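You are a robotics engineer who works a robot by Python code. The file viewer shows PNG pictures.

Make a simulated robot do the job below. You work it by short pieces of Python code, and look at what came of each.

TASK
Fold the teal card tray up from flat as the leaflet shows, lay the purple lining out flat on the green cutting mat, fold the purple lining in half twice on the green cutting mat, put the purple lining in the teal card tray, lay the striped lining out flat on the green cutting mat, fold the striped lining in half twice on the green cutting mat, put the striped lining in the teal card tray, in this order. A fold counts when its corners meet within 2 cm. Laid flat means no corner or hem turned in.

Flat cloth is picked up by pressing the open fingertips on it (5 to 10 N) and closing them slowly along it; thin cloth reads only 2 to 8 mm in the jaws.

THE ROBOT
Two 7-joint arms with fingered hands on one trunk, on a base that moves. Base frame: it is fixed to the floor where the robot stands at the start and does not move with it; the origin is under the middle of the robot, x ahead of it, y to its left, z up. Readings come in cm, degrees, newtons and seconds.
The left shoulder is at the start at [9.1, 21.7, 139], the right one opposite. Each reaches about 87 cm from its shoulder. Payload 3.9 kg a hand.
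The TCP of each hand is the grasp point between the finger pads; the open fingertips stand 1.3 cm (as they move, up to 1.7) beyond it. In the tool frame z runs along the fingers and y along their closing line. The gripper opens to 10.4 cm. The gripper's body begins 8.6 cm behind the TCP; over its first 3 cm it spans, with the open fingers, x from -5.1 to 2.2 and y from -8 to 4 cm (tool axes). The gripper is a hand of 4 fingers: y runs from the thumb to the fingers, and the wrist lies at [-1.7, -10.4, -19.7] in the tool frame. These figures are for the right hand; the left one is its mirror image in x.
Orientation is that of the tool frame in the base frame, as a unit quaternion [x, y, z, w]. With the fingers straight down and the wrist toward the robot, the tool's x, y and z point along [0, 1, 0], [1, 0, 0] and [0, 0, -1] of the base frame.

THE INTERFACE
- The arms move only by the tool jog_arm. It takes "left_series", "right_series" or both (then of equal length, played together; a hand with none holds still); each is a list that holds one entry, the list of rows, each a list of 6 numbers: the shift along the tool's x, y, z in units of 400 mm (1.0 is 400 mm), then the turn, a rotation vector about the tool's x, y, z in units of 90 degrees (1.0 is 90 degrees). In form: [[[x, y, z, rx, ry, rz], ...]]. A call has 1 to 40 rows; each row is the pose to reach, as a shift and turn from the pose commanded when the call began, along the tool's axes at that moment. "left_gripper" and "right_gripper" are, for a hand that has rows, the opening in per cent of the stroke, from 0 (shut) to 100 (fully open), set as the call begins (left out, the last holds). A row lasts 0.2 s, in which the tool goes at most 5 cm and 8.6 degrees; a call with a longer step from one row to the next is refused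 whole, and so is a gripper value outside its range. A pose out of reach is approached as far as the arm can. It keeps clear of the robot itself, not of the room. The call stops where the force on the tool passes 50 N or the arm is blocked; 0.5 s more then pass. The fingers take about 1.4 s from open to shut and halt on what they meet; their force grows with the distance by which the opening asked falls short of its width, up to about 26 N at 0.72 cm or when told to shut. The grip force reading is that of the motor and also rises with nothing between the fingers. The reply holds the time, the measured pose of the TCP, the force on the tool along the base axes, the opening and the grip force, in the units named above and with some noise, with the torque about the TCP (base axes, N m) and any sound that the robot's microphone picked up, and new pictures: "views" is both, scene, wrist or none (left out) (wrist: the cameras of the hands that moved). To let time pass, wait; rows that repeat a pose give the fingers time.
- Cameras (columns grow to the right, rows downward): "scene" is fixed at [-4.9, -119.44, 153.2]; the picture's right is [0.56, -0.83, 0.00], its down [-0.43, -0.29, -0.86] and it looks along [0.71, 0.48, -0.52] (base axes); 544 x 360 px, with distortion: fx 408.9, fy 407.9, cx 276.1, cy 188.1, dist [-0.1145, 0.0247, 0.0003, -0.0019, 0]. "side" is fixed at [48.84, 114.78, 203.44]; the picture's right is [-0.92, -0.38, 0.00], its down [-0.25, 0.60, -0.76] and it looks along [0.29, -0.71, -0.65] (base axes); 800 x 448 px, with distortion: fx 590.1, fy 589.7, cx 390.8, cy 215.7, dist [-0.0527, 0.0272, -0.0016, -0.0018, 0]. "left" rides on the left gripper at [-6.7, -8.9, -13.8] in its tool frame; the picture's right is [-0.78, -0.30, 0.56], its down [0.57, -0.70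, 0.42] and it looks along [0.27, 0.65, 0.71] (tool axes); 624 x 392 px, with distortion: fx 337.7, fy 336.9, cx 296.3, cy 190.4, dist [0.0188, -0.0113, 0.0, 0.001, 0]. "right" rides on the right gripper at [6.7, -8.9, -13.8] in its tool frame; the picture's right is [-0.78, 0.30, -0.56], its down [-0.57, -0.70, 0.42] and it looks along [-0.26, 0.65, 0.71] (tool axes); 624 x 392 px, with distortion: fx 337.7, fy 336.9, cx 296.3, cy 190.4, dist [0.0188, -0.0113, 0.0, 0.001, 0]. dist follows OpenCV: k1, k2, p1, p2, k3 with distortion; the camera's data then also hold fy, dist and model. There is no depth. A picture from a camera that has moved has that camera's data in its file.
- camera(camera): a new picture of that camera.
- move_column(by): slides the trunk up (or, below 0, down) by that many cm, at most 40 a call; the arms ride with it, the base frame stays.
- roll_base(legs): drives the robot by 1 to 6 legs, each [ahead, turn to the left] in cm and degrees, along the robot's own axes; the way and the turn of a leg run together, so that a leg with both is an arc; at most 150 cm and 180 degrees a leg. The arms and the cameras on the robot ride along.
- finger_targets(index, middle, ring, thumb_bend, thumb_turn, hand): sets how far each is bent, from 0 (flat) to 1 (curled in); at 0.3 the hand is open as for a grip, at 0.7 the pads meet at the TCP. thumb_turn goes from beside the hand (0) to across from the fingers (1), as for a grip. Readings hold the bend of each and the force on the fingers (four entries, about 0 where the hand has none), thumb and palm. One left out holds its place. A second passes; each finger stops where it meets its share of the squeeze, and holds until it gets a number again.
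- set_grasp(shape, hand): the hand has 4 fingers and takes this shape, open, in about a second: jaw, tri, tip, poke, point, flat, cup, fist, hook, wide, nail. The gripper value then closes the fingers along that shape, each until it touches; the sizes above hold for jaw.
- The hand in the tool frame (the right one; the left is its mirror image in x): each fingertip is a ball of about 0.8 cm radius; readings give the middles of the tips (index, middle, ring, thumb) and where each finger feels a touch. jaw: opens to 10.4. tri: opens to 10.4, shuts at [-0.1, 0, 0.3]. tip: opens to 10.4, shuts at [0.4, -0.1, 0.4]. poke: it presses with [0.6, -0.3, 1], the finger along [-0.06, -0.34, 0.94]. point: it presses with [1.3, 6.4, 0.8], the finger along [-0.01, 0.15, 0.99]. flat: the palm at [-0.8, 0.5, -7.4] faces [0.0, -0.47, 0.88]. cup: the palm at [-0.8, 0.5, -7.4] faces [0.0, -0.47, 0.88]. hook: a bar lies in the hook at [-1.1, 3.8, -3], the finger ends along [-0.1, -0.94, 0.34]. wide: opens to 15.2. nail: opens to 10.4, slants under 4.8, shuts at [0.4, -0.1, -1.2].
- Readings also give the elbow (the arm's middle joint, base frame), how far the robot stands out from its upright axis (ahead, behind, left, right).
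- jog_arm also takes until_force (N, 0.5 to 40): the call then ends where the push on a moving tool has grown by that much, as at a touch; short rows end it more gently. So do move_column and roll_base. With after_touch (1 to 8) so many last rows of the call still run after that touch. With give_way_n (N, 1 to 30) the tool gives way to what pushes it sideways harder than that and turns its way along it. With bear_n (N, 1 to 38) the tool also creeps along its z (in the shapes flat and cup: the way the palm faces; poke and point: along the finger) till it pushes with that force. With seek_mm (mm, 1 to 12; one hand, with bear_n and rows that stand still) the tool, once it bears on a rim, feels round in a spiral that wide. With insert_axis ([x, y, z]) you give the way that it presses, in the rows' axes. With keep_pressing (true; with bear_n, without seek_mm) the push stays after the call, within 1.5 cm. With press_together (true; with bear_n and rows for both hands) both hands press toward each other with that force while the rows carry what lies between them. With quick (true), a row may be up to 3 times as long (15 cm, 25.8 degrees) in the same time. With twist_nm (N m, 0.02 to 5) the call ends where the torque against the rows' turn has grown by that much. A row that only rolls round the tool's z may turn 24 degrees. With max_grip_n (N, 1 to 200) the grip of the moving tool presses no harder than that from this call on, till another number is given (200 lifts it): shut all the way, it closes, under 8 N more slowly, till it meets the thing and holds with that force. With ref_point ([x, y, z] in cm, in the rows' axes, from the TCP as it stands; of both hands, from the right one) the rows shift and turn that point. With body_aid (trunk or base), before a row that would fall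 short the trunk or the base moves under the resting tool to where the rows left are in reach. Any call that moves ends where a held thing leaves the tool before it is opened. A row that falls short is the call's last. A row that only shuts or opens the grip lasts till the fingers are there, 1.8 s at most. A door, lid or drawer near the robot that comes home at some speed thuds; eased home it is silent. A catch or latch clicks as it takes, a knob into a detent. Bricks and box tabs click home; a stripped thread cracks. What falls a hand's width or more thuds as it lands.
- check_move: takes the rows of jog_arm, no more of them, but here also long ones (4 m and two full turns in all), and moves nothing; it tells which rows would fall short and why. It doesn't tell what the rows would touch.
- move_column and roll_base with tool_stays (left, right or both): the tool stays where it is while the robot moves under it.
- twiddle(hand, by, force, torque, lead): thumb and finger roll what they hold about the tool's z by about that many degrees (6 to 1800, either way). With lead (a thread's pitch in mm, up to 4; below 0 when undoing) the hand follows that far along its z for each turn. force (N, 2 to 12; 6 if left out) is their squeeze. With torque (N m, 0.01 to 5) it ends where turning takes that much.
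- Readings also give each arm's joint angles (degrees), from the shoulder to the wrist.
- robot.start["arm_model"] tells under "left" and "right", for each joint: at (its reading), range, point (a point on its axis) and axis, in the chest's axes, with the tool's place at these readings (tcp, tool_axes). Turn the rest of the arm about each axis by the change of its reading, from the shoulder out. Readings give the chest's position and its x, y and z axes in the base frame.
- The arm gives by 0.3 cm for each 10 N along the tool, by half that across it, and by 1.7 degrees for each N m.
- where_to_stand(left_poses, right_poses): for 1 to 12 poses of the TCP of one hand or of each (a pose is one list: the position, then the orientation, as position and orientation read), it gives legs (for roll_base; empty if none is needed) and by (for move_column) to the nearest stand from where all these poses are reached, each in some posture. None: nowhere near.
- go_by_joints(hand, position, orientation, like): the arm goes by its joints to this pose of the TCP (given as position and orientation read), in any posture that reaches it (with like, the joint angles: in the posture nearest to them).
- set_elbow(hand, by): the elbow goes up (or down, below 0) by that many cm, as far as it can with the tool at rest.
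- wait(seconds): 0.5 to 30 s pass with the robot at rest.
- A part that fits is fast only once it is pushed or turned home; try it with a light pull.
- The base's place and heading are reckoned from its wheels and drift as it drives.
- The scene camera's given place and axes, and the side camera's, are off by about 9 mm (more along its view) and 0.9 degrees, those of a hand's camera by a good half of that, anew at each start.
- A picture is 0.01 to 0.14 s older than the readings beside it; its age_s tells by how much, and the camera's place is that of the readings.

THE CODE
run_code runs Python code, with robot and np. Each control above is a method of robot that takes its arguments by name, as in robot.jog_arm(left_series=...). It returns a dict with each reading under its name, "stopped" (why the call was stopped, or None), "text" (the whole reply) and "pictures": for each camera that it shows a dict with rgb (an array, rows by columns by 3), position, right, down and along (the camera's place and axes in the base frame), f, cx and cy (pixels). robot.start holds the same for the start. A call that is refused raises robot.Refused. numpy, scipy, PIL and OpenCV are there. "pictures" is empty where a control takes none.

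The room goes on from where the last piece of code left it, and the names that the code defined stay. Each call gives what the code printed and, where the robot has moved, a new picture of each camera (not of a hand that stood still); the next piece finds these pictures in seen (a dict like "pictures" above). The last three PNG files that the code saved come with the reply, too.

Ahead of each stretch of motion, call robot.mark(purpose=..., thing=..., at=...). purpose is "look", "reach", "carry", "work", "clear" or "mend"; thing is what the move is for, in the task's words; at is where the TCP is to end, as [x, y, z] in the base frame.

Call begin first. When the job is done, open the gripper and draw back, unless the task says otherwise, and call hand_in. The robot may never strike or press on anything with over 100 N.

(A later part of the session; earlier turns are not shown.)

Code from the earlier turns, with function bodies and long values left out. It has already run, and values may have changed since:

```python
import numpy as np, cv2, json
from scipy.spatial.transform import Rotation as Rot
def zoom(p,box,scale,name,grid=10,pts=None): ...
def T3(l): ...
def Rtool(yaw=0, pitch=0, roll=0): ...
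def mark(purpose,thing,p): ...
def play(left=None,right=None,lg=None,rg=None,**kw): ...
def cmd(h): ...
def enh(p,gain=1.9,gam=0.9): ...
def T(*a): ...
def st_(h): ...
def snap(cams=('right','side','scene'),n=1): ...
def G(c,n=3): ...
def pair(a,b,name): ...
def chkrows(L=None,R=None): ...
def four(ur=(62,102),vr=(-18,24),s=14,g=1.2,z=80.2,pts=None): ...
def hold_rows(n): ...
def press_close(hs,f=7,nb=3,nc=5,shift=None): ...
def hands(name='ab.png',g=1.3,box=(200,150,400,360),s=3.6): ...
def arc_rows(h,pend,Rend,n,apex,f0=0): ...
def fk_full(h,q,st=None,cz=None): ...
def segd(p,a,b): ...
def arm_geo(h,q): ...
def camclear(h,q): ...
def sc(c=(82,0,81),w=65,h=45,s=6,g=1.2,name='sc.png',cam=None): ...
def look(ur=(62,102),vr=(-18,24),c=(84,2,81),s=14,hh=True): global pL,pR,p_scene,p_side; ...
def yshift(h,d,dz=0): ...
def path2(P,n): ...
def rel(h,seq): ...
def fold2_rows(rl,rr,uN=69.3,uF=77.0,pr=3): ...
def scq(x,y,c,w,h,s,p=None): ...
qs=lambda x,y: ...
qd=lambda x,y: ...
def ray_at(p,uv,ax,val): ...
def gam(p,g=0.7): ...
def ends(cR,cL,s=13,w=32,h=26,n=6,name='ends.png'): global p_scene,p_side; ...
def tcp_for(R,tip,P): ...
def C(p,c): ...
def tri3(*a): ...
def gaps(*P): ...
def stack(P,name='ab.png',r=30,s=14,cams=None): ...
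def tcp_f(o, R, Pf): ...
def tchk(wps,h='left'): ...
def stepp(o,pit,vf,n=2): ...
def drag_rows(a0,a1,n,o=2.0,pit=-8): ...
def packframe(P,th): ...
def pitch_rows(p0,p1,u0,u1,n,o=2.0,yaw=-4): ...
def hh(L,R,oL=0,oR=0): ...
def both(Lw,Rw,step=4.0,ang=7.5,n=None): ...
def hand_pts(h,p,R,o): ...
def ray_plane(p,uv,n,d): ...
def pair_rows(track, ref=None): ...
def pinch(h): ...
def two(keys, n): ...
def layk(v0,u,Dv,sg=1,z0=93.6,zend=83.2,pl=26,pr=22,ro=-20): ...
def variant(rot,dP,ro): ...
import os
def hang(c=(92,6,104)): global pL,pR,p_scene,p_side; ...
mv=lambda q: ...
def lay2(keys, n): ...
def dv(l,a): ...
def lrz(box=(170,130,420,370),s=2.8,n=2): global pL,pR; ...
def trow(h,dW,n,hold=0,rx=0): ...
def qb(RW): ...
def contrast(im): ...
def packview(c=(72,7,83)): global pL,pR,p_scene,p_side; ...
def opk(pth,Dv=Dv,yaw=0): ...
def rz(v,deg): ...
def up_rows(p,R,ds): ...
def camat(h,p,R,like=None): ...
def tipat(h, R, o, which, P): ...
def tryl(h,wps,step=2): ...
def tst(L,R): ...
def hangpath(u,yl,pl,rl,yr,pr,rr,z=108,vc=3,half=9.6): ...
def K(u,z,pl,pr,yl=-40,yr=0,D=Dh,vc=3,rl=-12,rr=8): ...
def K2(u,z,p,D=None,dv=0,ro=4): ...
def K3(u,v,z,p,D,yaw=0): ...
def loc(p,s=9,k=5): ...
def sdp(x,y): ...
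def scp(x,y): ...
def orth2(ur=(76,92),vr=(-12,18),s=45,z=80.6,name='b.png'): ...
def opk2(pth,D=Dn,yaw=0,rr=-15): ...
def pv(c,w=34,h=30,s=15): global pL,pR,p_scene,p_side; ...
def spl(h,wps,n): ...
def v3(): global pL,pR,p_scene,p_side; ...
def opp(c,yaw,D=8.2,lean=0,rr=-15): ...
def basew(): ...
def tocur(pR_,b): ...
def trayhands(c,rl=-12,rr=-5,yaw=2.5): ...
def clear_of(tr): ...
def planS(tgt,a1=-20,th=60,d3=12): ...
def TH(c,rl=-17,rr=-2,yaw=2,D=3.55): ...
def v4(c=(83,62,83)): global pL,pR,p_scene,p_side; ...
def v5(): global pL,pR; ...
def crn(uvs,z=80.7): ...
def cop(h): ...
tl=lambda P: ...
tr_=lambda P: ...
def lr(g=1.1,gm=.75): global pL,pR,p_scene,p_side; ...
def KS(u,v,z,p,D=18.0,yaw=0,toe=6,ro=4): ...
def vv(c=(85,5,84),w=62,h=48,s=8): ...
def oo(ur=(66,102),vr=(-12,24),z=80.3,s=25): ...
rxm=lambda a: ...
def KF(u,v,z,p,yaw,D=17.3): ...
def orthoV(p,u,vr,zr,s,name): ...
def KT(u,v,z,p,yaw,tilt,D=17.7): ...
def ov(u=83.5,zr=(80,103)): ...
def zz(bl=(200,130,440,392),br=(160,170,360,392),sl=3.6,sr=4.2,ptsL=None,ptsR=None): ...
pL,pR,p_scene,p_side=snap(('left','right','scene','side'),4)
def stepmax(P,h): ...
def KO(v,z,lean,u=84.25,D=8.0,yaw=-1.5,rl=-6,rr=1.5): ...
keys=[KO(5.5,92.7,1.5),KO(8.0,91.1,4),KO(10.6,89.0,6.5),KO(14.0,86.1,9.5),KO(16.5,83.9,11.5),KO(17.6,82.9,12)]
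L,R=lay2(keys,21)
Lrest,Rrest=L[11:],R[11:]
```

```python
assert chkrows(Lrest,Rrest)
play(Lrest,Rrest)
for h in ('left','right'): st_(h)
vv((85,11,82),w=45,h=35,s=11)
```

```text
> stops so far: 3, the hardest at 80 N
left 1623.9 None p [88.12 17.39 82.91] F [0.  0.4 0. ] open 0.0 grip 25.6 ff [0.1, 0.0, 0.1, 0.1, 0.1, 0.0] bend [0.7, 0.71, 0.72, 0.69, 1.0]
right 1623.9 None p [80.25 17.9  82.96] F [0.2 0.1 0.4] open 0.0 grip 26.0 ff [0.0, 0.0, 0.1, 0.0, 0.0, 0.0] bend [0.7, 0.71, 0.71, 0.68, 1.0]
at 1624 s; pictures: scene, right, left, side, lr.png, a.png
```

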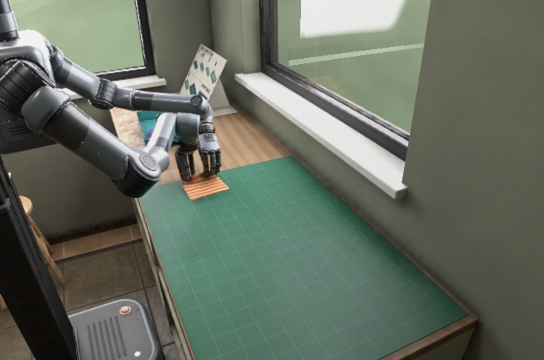

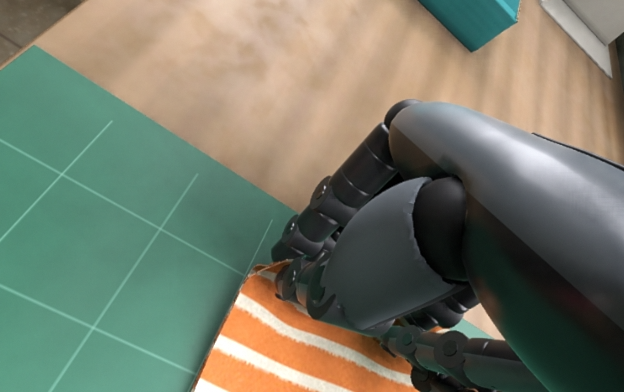

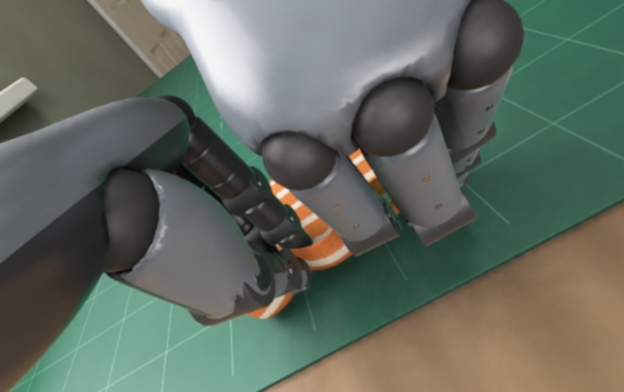

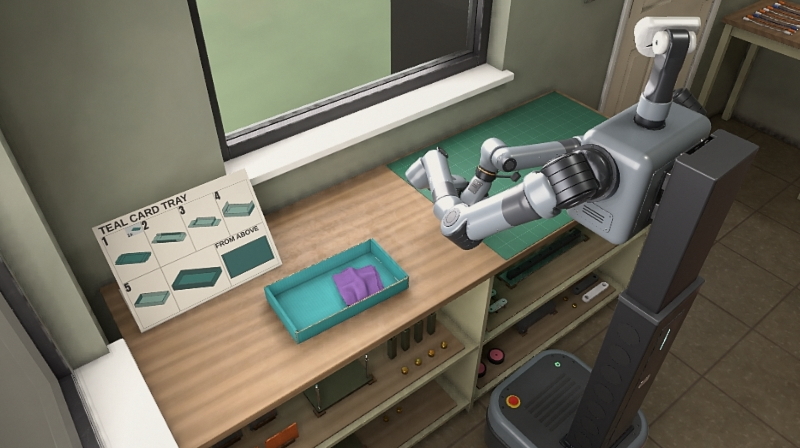

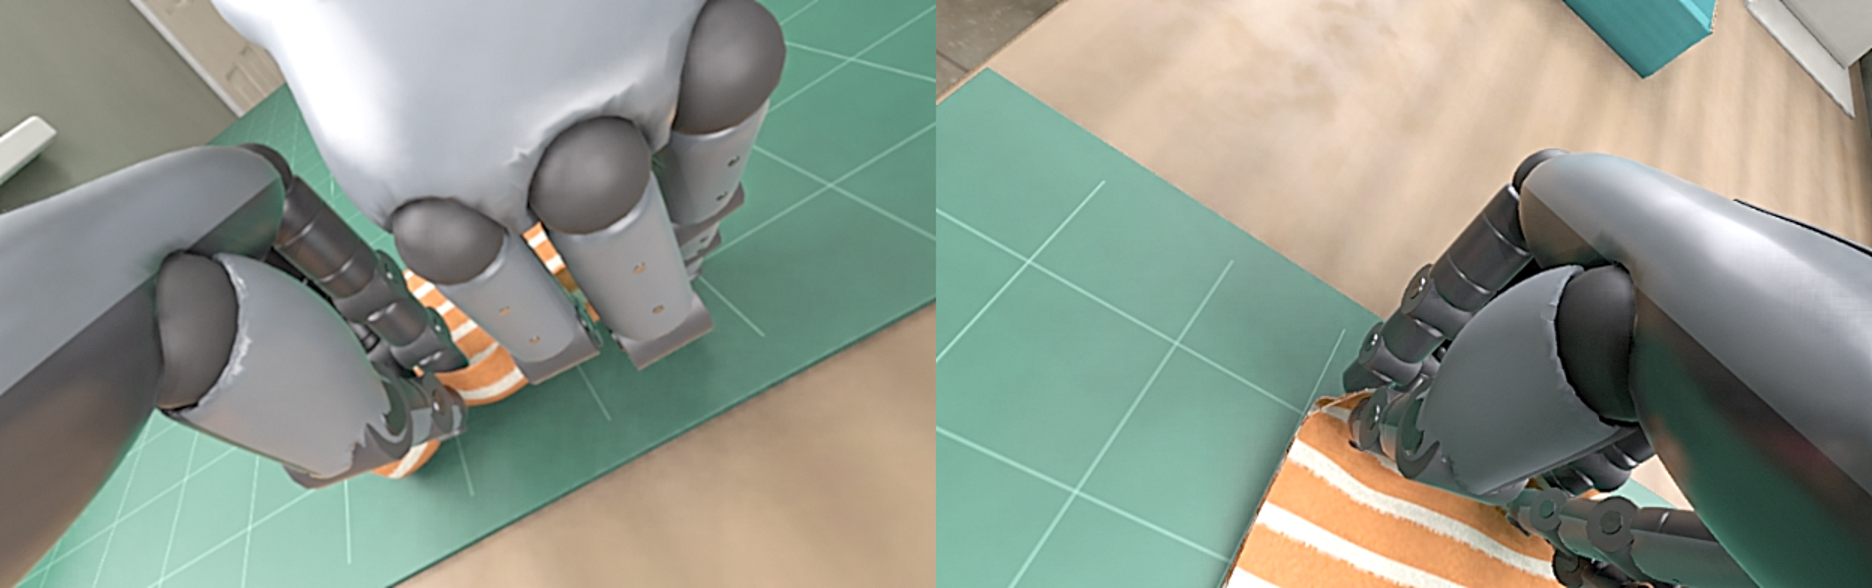

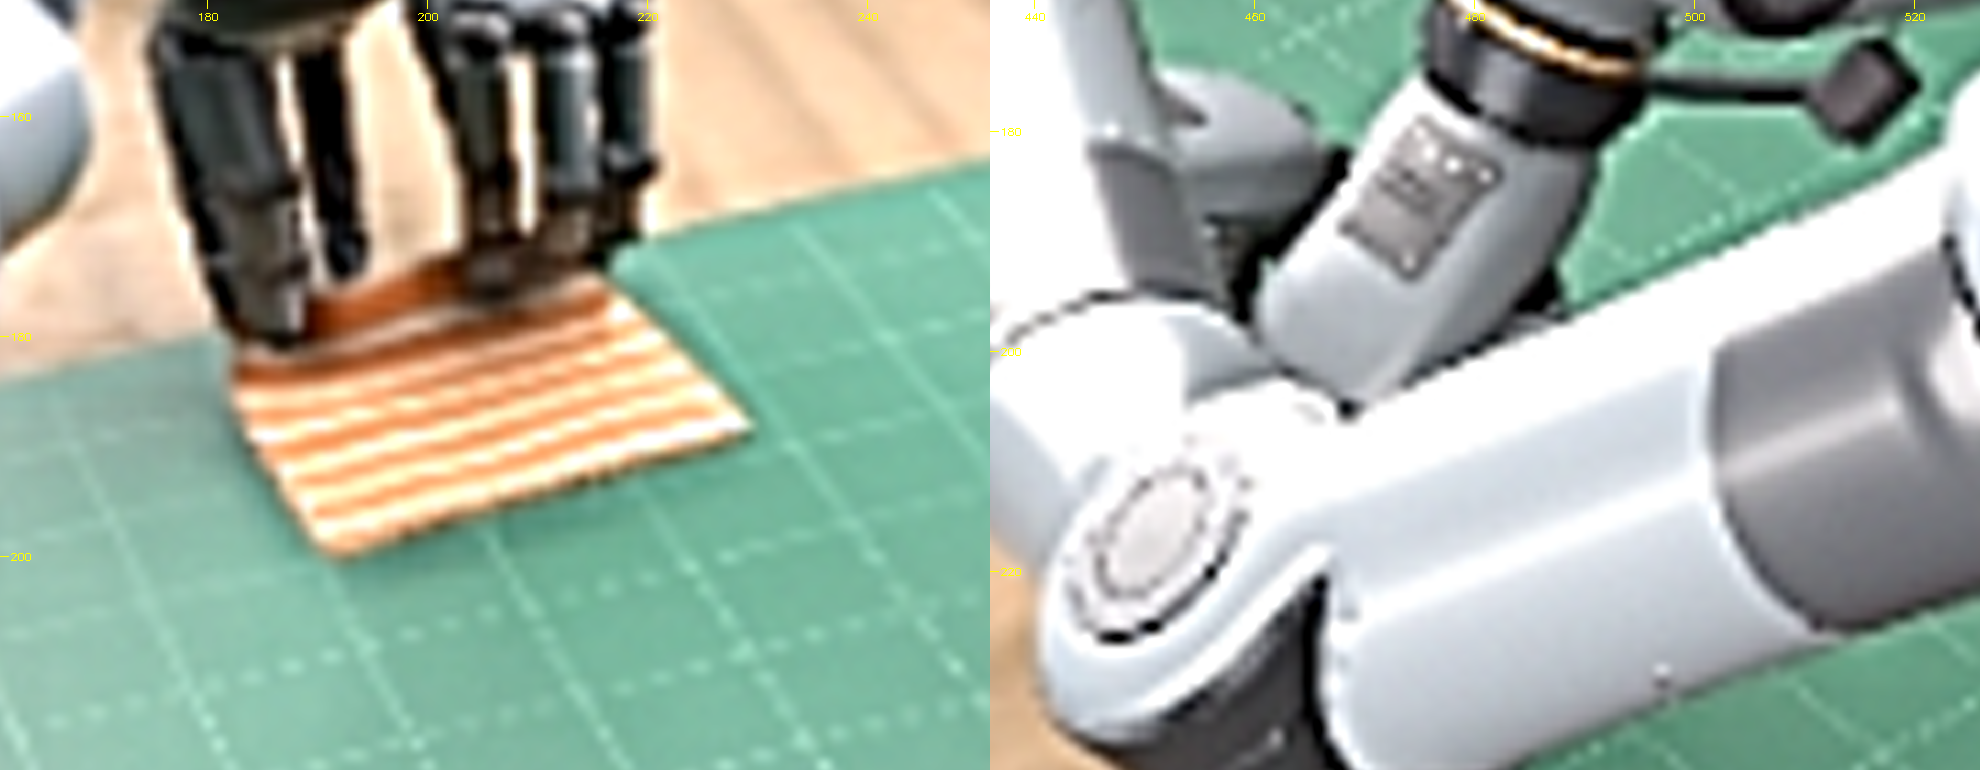

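```python
(a,Ra),(b,Rb)=cmd('left'),cmd('right')
L,R=lay2([KO(17.9,83.0,12),KO(17.9,84.6,10),KO(16.2,87.0,5),KO(13.5,88.3,0)],11)
L=[L[0]]+L;R=[R[0]]+R
tst(L,R);print([np.round(r[0],1).tolist() for r in R])
assert chkrows(L,R)
mark('clear','striped lining',R[-1][0])
play(L,R,42,42)
for h in ('left','right'): st_(h)
vv((85,11,82),w=45,h=35,s=11);oo((72,98),(-2,24),81,34)
```

```text
12 [] (1.4, 7, 32) 8.0
[[80.3, 18.1, 83.1], [80.3, 18.1, 83.1], [80.3, 18.1, 83.7], [80.3, 18.1, 84.6], [80.3, 17.9, 85.3], [80.3, 17.4, 86.0], [80.3, 16.8, 86.7], [80.3, 16.2, 87.2], [80.3, 15.5, 87.6], [80.3, 14.8, 87.9], [80.3, 14.2, 88.2], [80.3, 13.7, 88.3]]
  > stops so far: 3, the hardest at 80 N
left 1626.8 None p [88.19 13.17 88.24] F [-0.3 -0.1  0.4] open 4.32 grip 0.1 ff [0.1, 0.0, 0.1, 0.0, 0.0, 0.0] bend [0.53, 0.53, 0.53, 0.54, 1.0]
right 1626.8 None p [80.28 13.64 88.22] F [-0.1  0.4 -0.5] open 4.29 grip 0.0 ff [0.1, 0.0, 0.1, 0.0, 0.0, 0.0] bend [0.53, 0.53, 0.53, 0.54, 1.0]
at 1627 s; pictures: scene, right, left, side, lr.png, a.png, o.png
```

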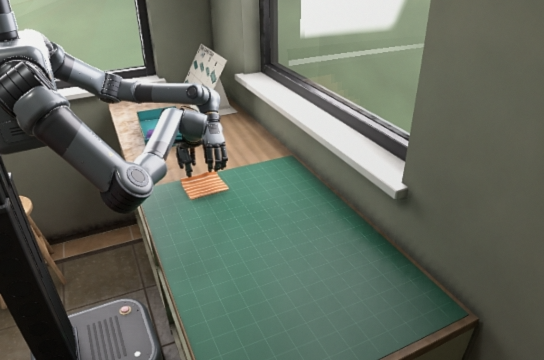

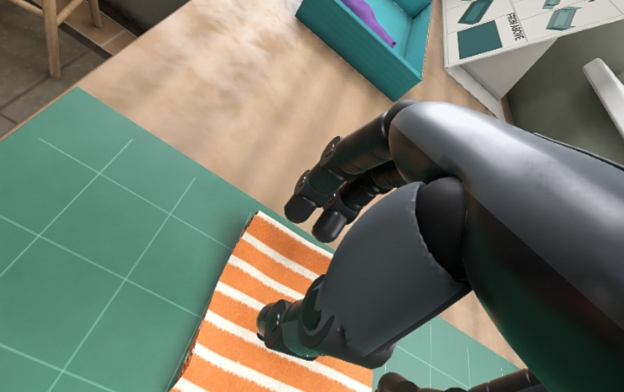

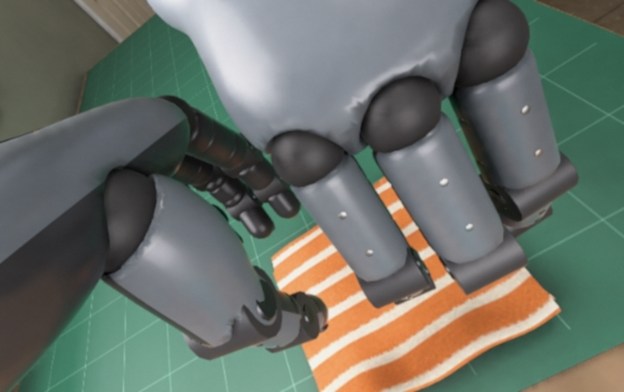

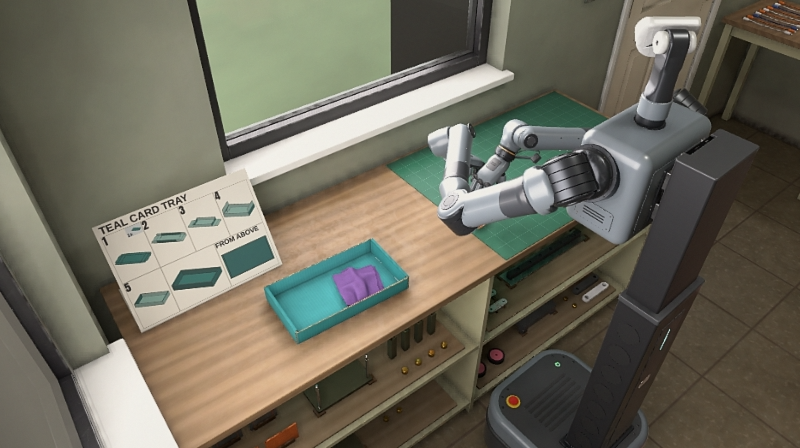

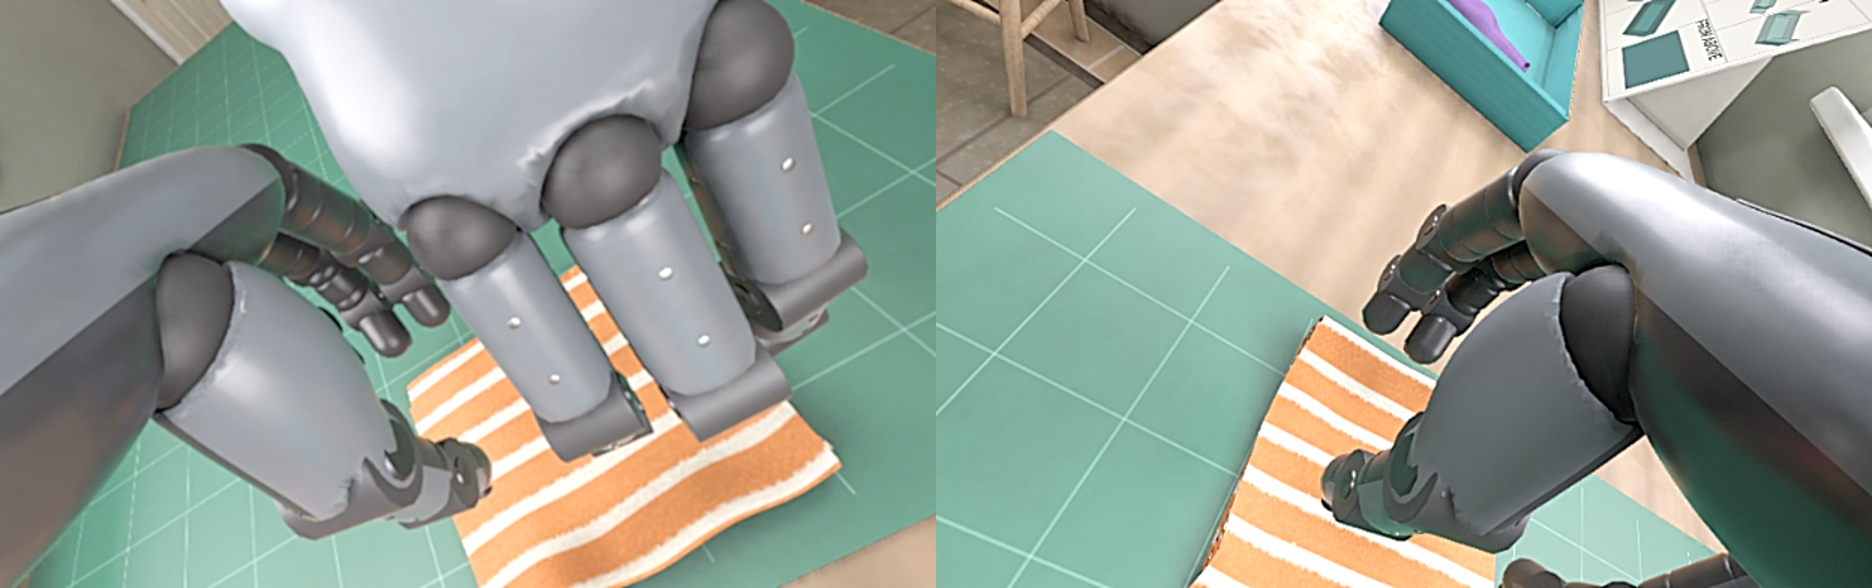

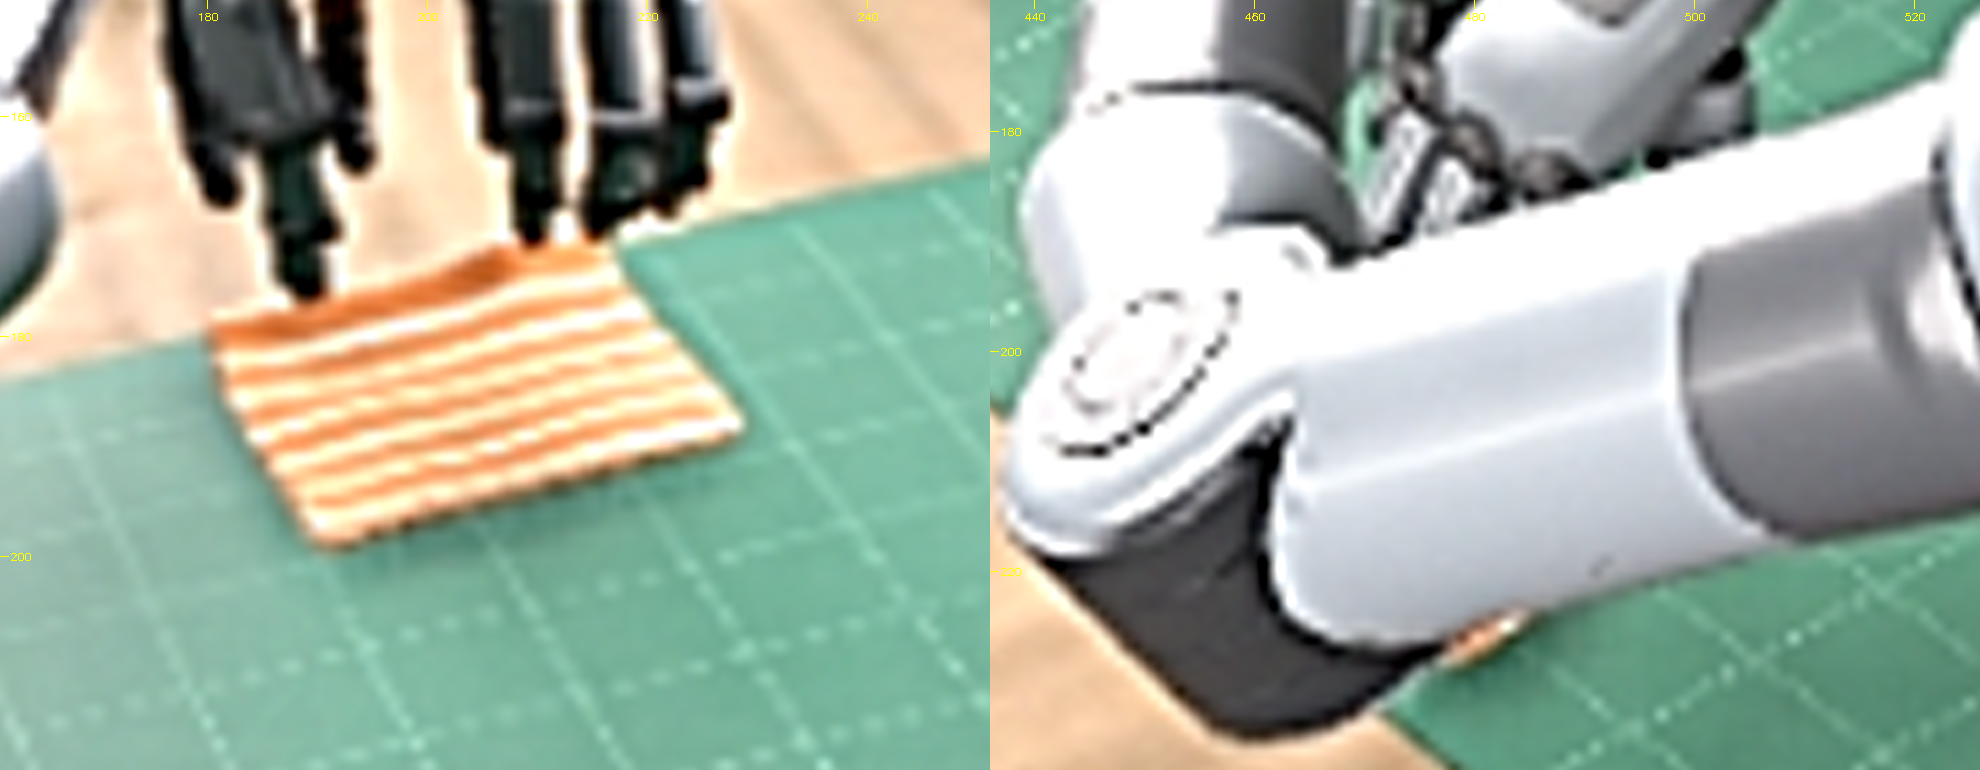

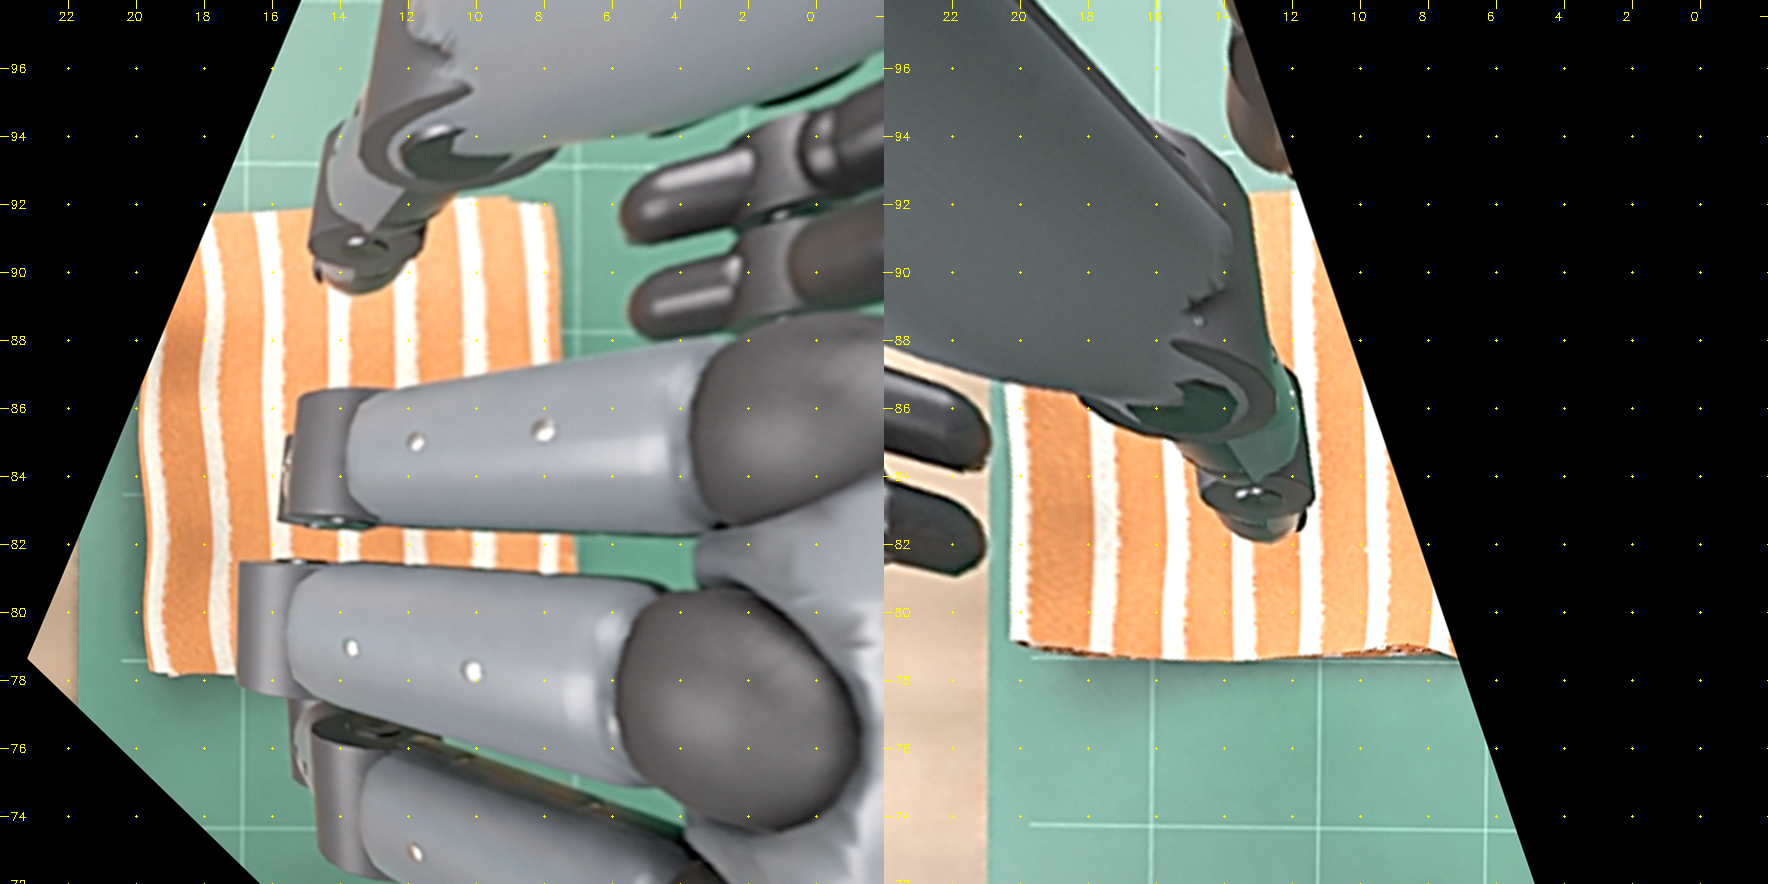

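```python
zoom(gam(enh(pR,1.5),.75),(160,195,290,392),5.5,'a_.png',20);zoom(gam(enh(pL,1.3),.8),(250,220,580,392),3.6,'b_.png',20);pair('a_.png','b_.png','z.png');os.remove('a_.png');os.remove('b_.png')
print('spine near',T((pL,(560.5,310)),(pR,(258.5,210.5))), T((p_scene,(180.3,178.2)),(pR,(258.5,210.5))), T((p_scene,(180.3,178.2)),(pL,(560.5,310))))
```

```text
spine near (array([78.7, 19.6, 82. ]), array([[-6.3,  0. ],
       [-1.6, -2.7]])) (array([78.6, 19.6, 81.8]), array([[ 1. , -0.4],
       [-4.4, -2.2]])) (array([78.4, 19.7, 81.6]), array([[ 0.3,  0. ],
       [ 2.3, -0.5]]))
at 1627 s; pictures: z.png
```

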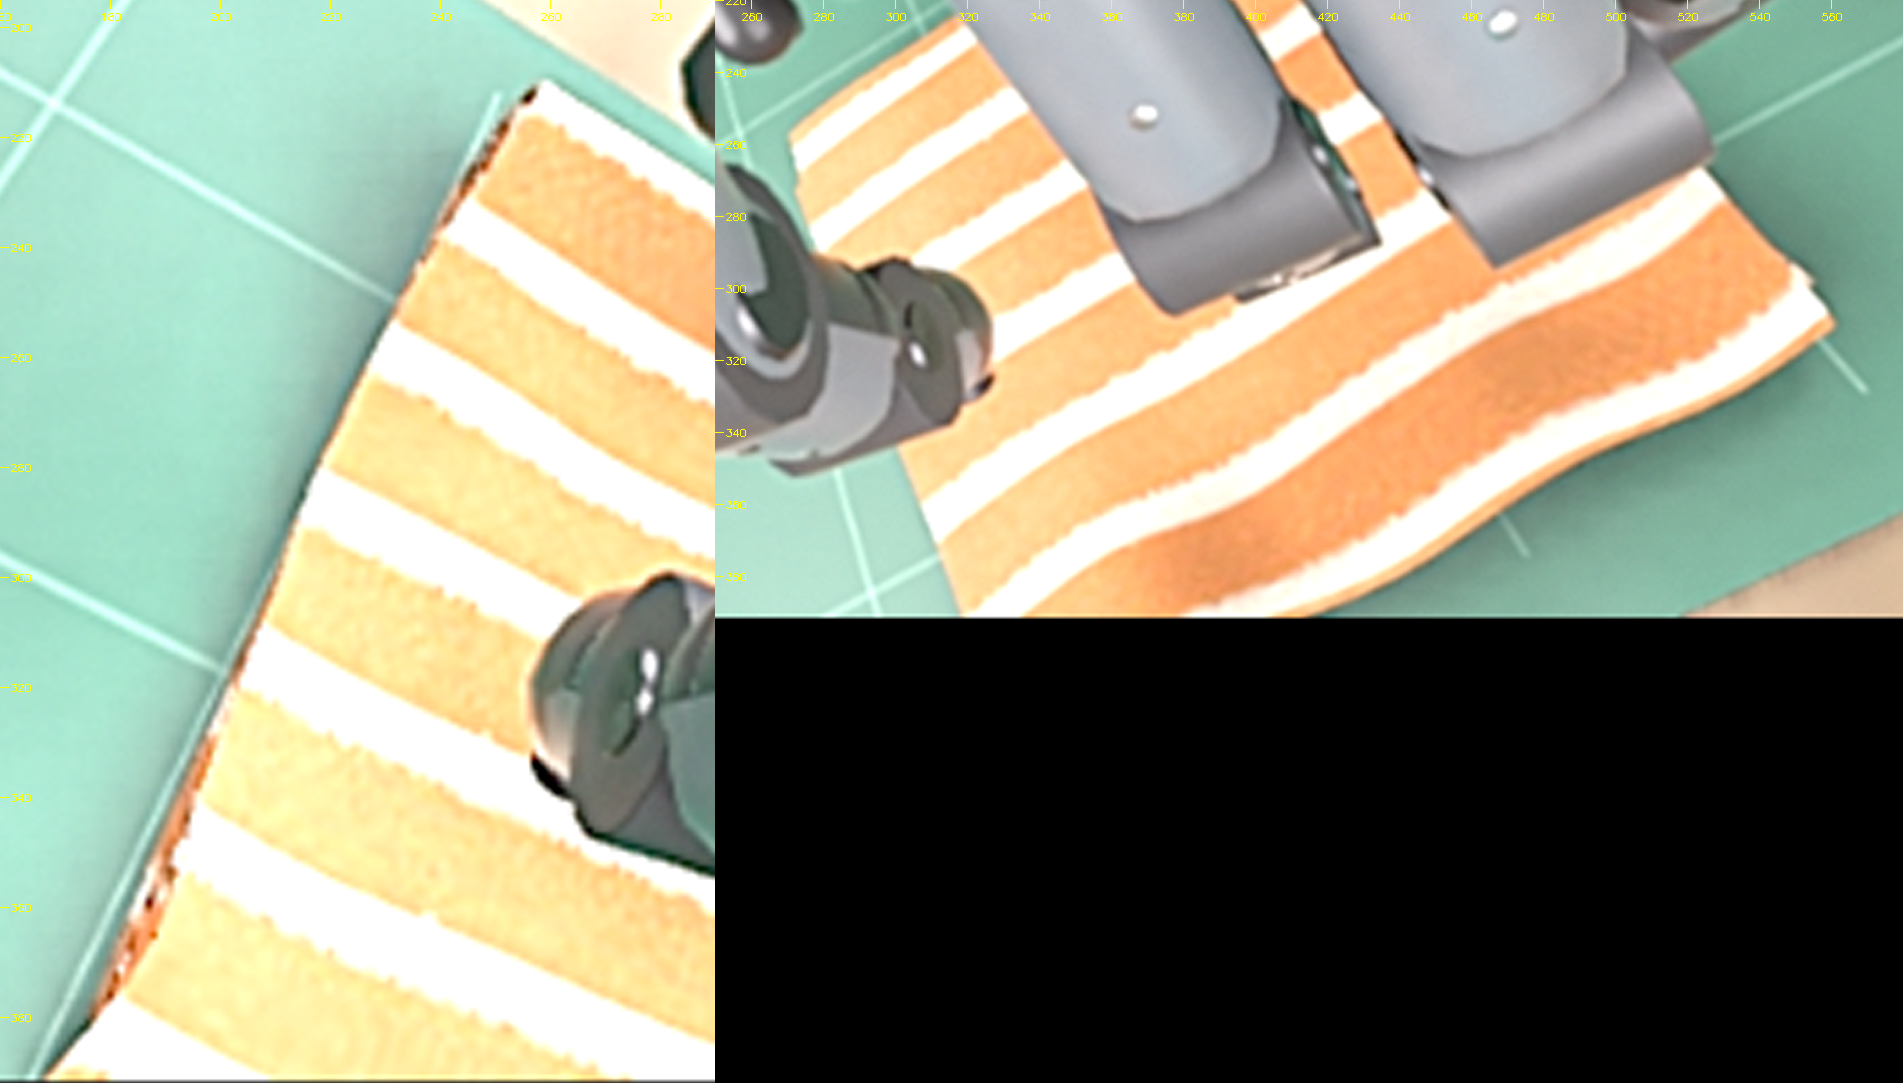

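```python
def camview(h,p,R,P):
    s=-1 if h=='left' else 1
    c=np.array(p)+R.apply((s*6.7,-8.9,-13.8))
    ri=R.apply((-0.78,0.30*s,-0.56*s));dn=R.apply((-0.57*s,-0.70,0.42));al=R.apply((-0.26*s,0.65,0.71))
    d=np.array(P)-c;z=d@al
    return np.round(c,1),np.round([296.3+337.7*(d@ri)/z,190.4+336.9*(d@dn)/z]),round(float(np.linalg.norm(d)),1),round(float(np.degrees(np.arcsin(-d[2]/np.linalg.norm(d)))))
for p,y,pi,ro in [((76,10,85),88.5,1,-20),((77,7,85),88.5,1,-25),((78,6,85),88.5,1,-30),((78,6,84.5),80,5,-35),((79,5,84.5),75,8,-35),((79,4,84.5),70,10,-35),((79,4,84),70,10,-42)]:
    Rr=Rtool(y,pi,ro)
    print(p,y,pi,ro,camview('right',p,Rr,(78.5,8,80.7)),camview('right',p,Rr,(78.5,18,81))[1],hh([cmd('left')],[(np.array(p),Rr)],4.4,4.4),chkrows(None,[(np.array(p,float),Rr)]))
```

```text
(76, 10, 85) 88.5 1 -20 (array([64.8,  1.2, 95.5]), array([255., 316.]), 21.3, 44) [303. 193.] [(6.9, 0, 16)] True
(77, 7, 85) 88.5 1 -25 (array([64.9, -1.8, 94.5]), array([257., 260.]), 21.7, 39) [303. 155.] [(5.5, 0, 16)] True
(78, 6, 85) 88.5 1 -30 (array([65.1, -2.7, 93.4]), array([250., 234.]), 21.4, 37) [298. 135.] [(4.7, 0, 16)] True
(78, 6, 84.5) 80 5 -35 (array([63.1, -1. , 91.2]), array([249., 230.]), 20.7, 30) [284. 115.] [(4.6, 0, 16)] True
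(79, 5, 84.5) 75 8 -35 (array([63.5, -1. , 90.7]), array([239., 208.]), 20.1, 30) [266.  88.] [(4.2, 0, 16)] True
(79, 4, 84.5) 70 10 -35 (array([63. , -0.9, 90.3]), array([237., 193.]), 20.3, 28) [255.  70.] [(4.8, 1, 17)] True
(79, 4, 84) 70 10 -42 (array([62.3, -0.3, 88.1]), array([245., 186.]), 19.7, 22) [266.  58.] [(5.1, 1, 17)] True
at 1627 s; pictures: scene, side
```

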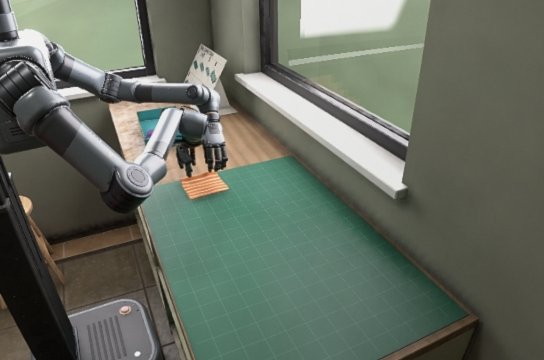

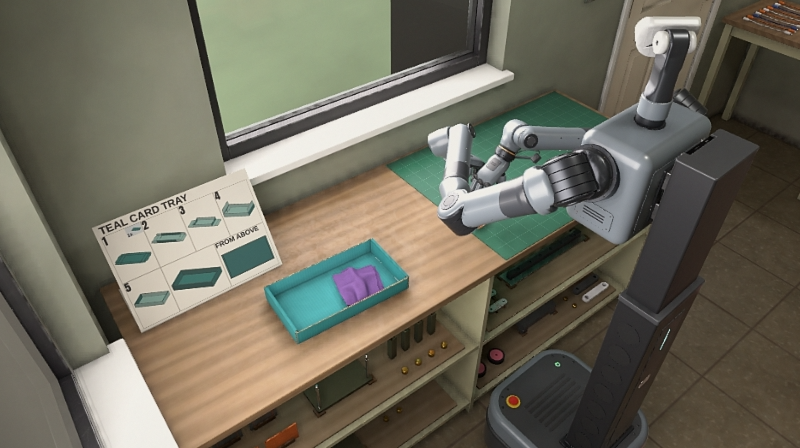

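```python
e=(np.array((80,7.5,84.8)),Rtool(82,4,-36))
print(camview('right',*e,(78.5,8,80.7)),camview('right',*e,(78.5,18,81)))
R=spl('right',[((79.5,10.2,87.2),Rtool(86,2,-16)),e],8)
print(min(hh([cmd('left')]*8,R,4.4,4.4)),stepmax(R,'right'));assert chkrows(None,R)
mark('look','striped lining',e[0])
play(None,R);st_('right')
lr();zoom(gam(enh(pR,1.5),.75),(170,110,330,330),5,'z.png',20)
```

```text
(array([65.3,  0.1, 91.4]), array([221., 233.]), 18.7, 35) (array([65.3,  0.1, 91.4]), array([270., 111.]), 24.6, 25)
(2.2, 7, 32) (np.float64(1.0908449524894515), np.float64(5.636490067007685))
  > stops so far: 3, the hardest at 80 N
right 1629.0 None p [79.97  7.38 84.85] F [ 0.1 -0.   0. ] open 4.29 grip 0.0 ff [0.0, 0.0, 0.0, 0.0, 0.1, 0.0] bend [0.53, 0.53, 0.53, 0.54, 1.0]
at 1629 s; pictures: scene, right, side, lr.png, z.png
```

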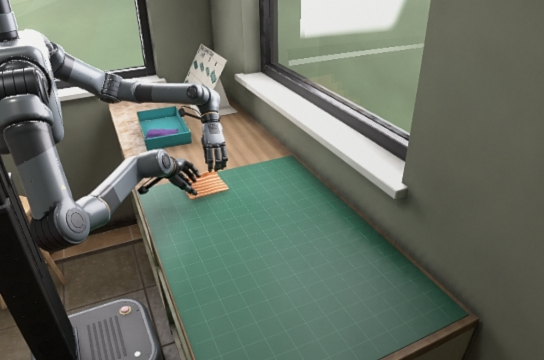

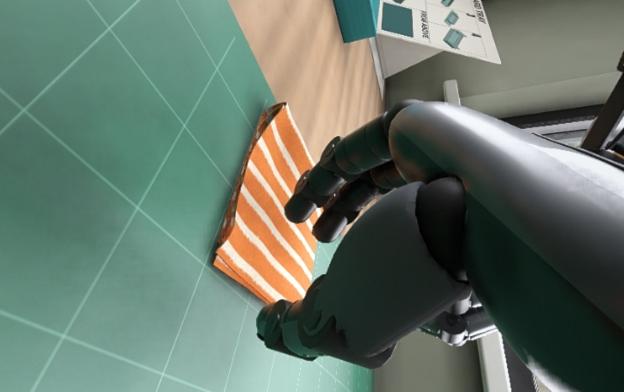

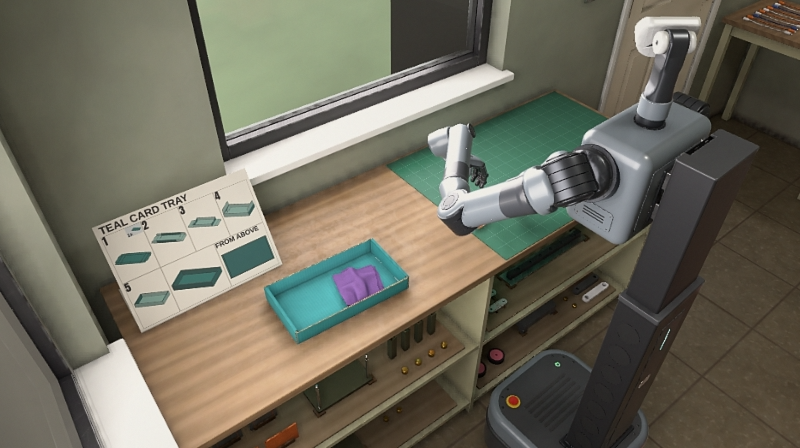

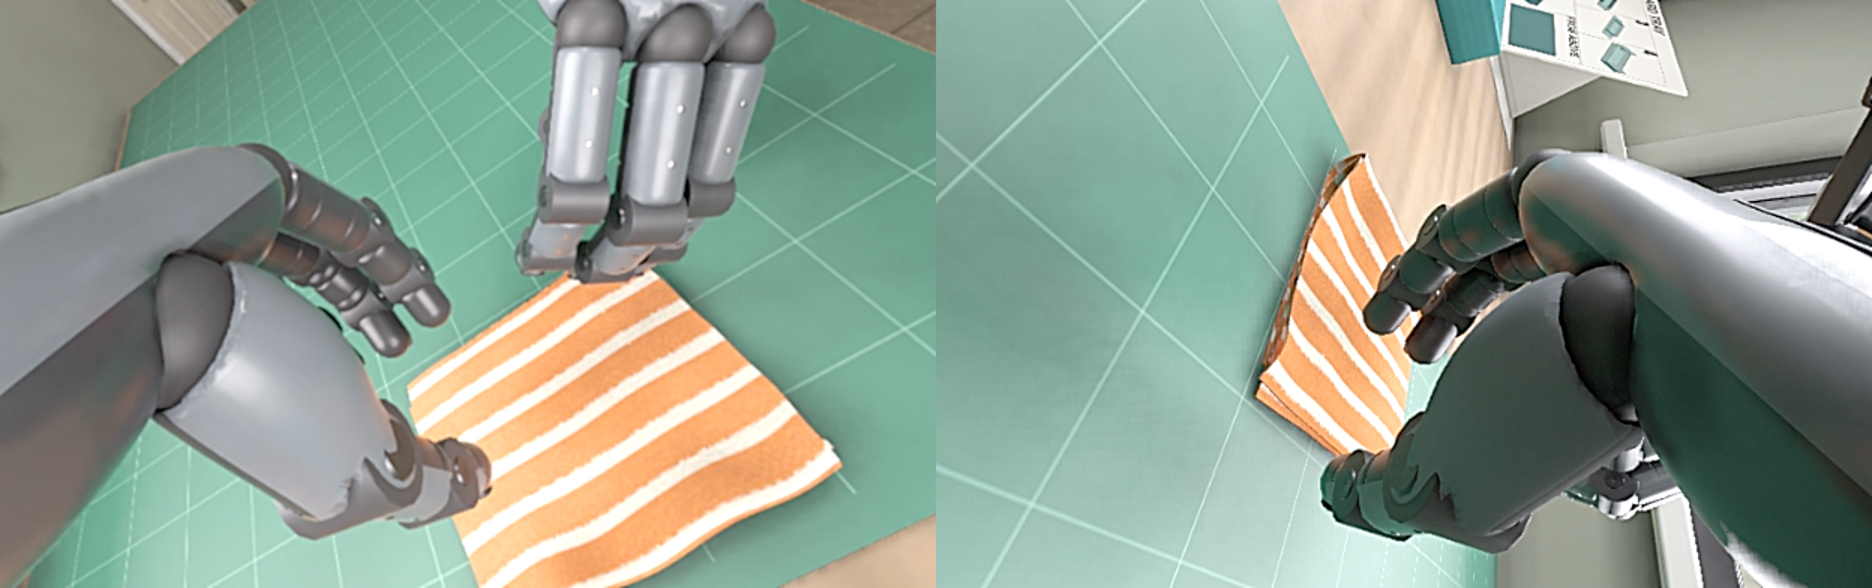

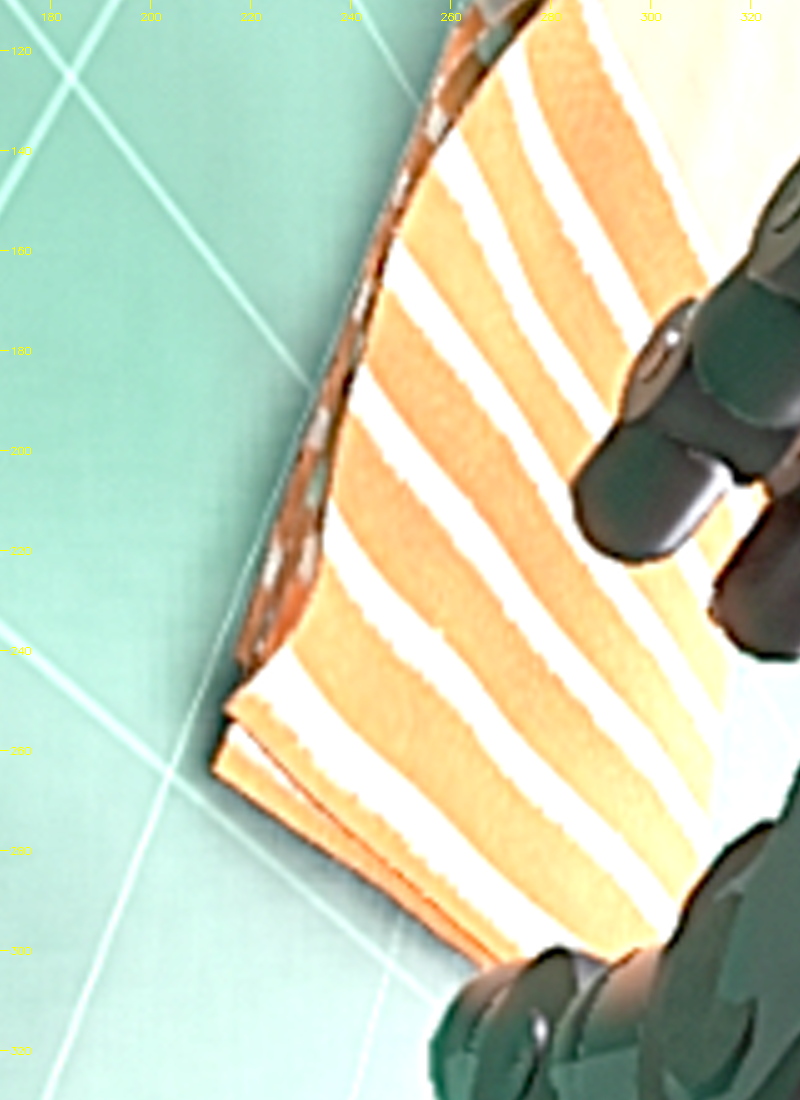

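```python
pR,=snap(('right',),10)
zoom(gam(enh(pR,1.3),.7),(200,205,260,280),14,'z.png',10)
for nm,uv,z in [('top',(215,251.5),80.95),('3rd',(212.3,263.7),80.65),('bottom',(217,242),80.3),('2nd?',(219,245),80.55)]:
    print(nm,ray_at(pR,uv,2,z),ray_at(pR,uv,2,z+0.3))
```

```text
top [78.2  6.9 81. ] [77.8  6.7 81.2]
3rd [78.7  6.5 80.6] [78.3  6.3 81. ]
bottom [78.9  7.9 80.3] [78.5  7.7 80.6]
2nd? [78.8  7.7 80.6] [78.5  7.5 80.8]
at 1629 s; pictures: z.png
```

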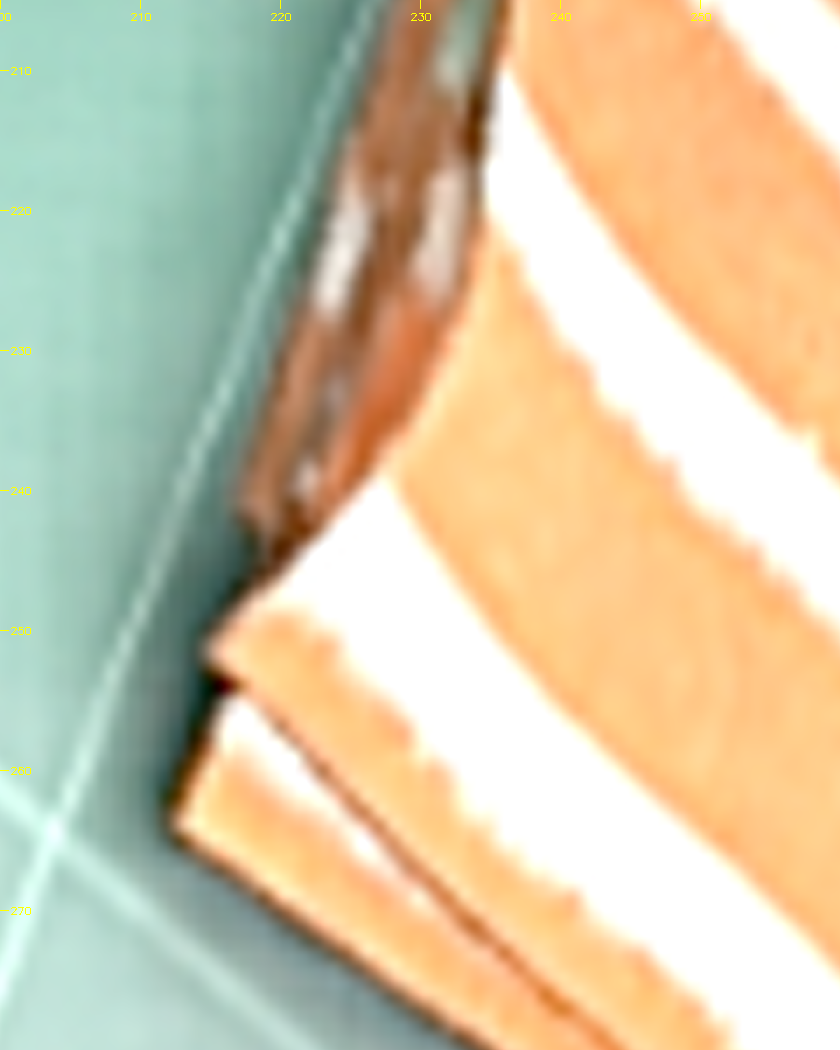

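```python
zoom(gam(enh(pR,1.3),.7),(235,90,305,170),12,'z.png',10)
for uv in [(286,102),(274,104),(263,114),(258,128)]: print(uv,ray_at(pR,uv,0,78.7),ray_at(pR,uv,0,79.0))
sc((85,14,81),w=30,h=22,s=16,g=1.2,name='sd.png',cam=p_side)
```

```text
(286, 102) [78.7 19.3 82.1] [79.  19.7 81.8]
(274, 104) [78.7 19.3 81.1] [79.  19.7 80.9]
(263, 114) [78.7 18.3 80.4] [79.  18.8 80.2]
(258, 128) [78.7 16.9 80.4] [79.  17.2 80.2]
at 1629 s; pictures: z.png, sd.png
```

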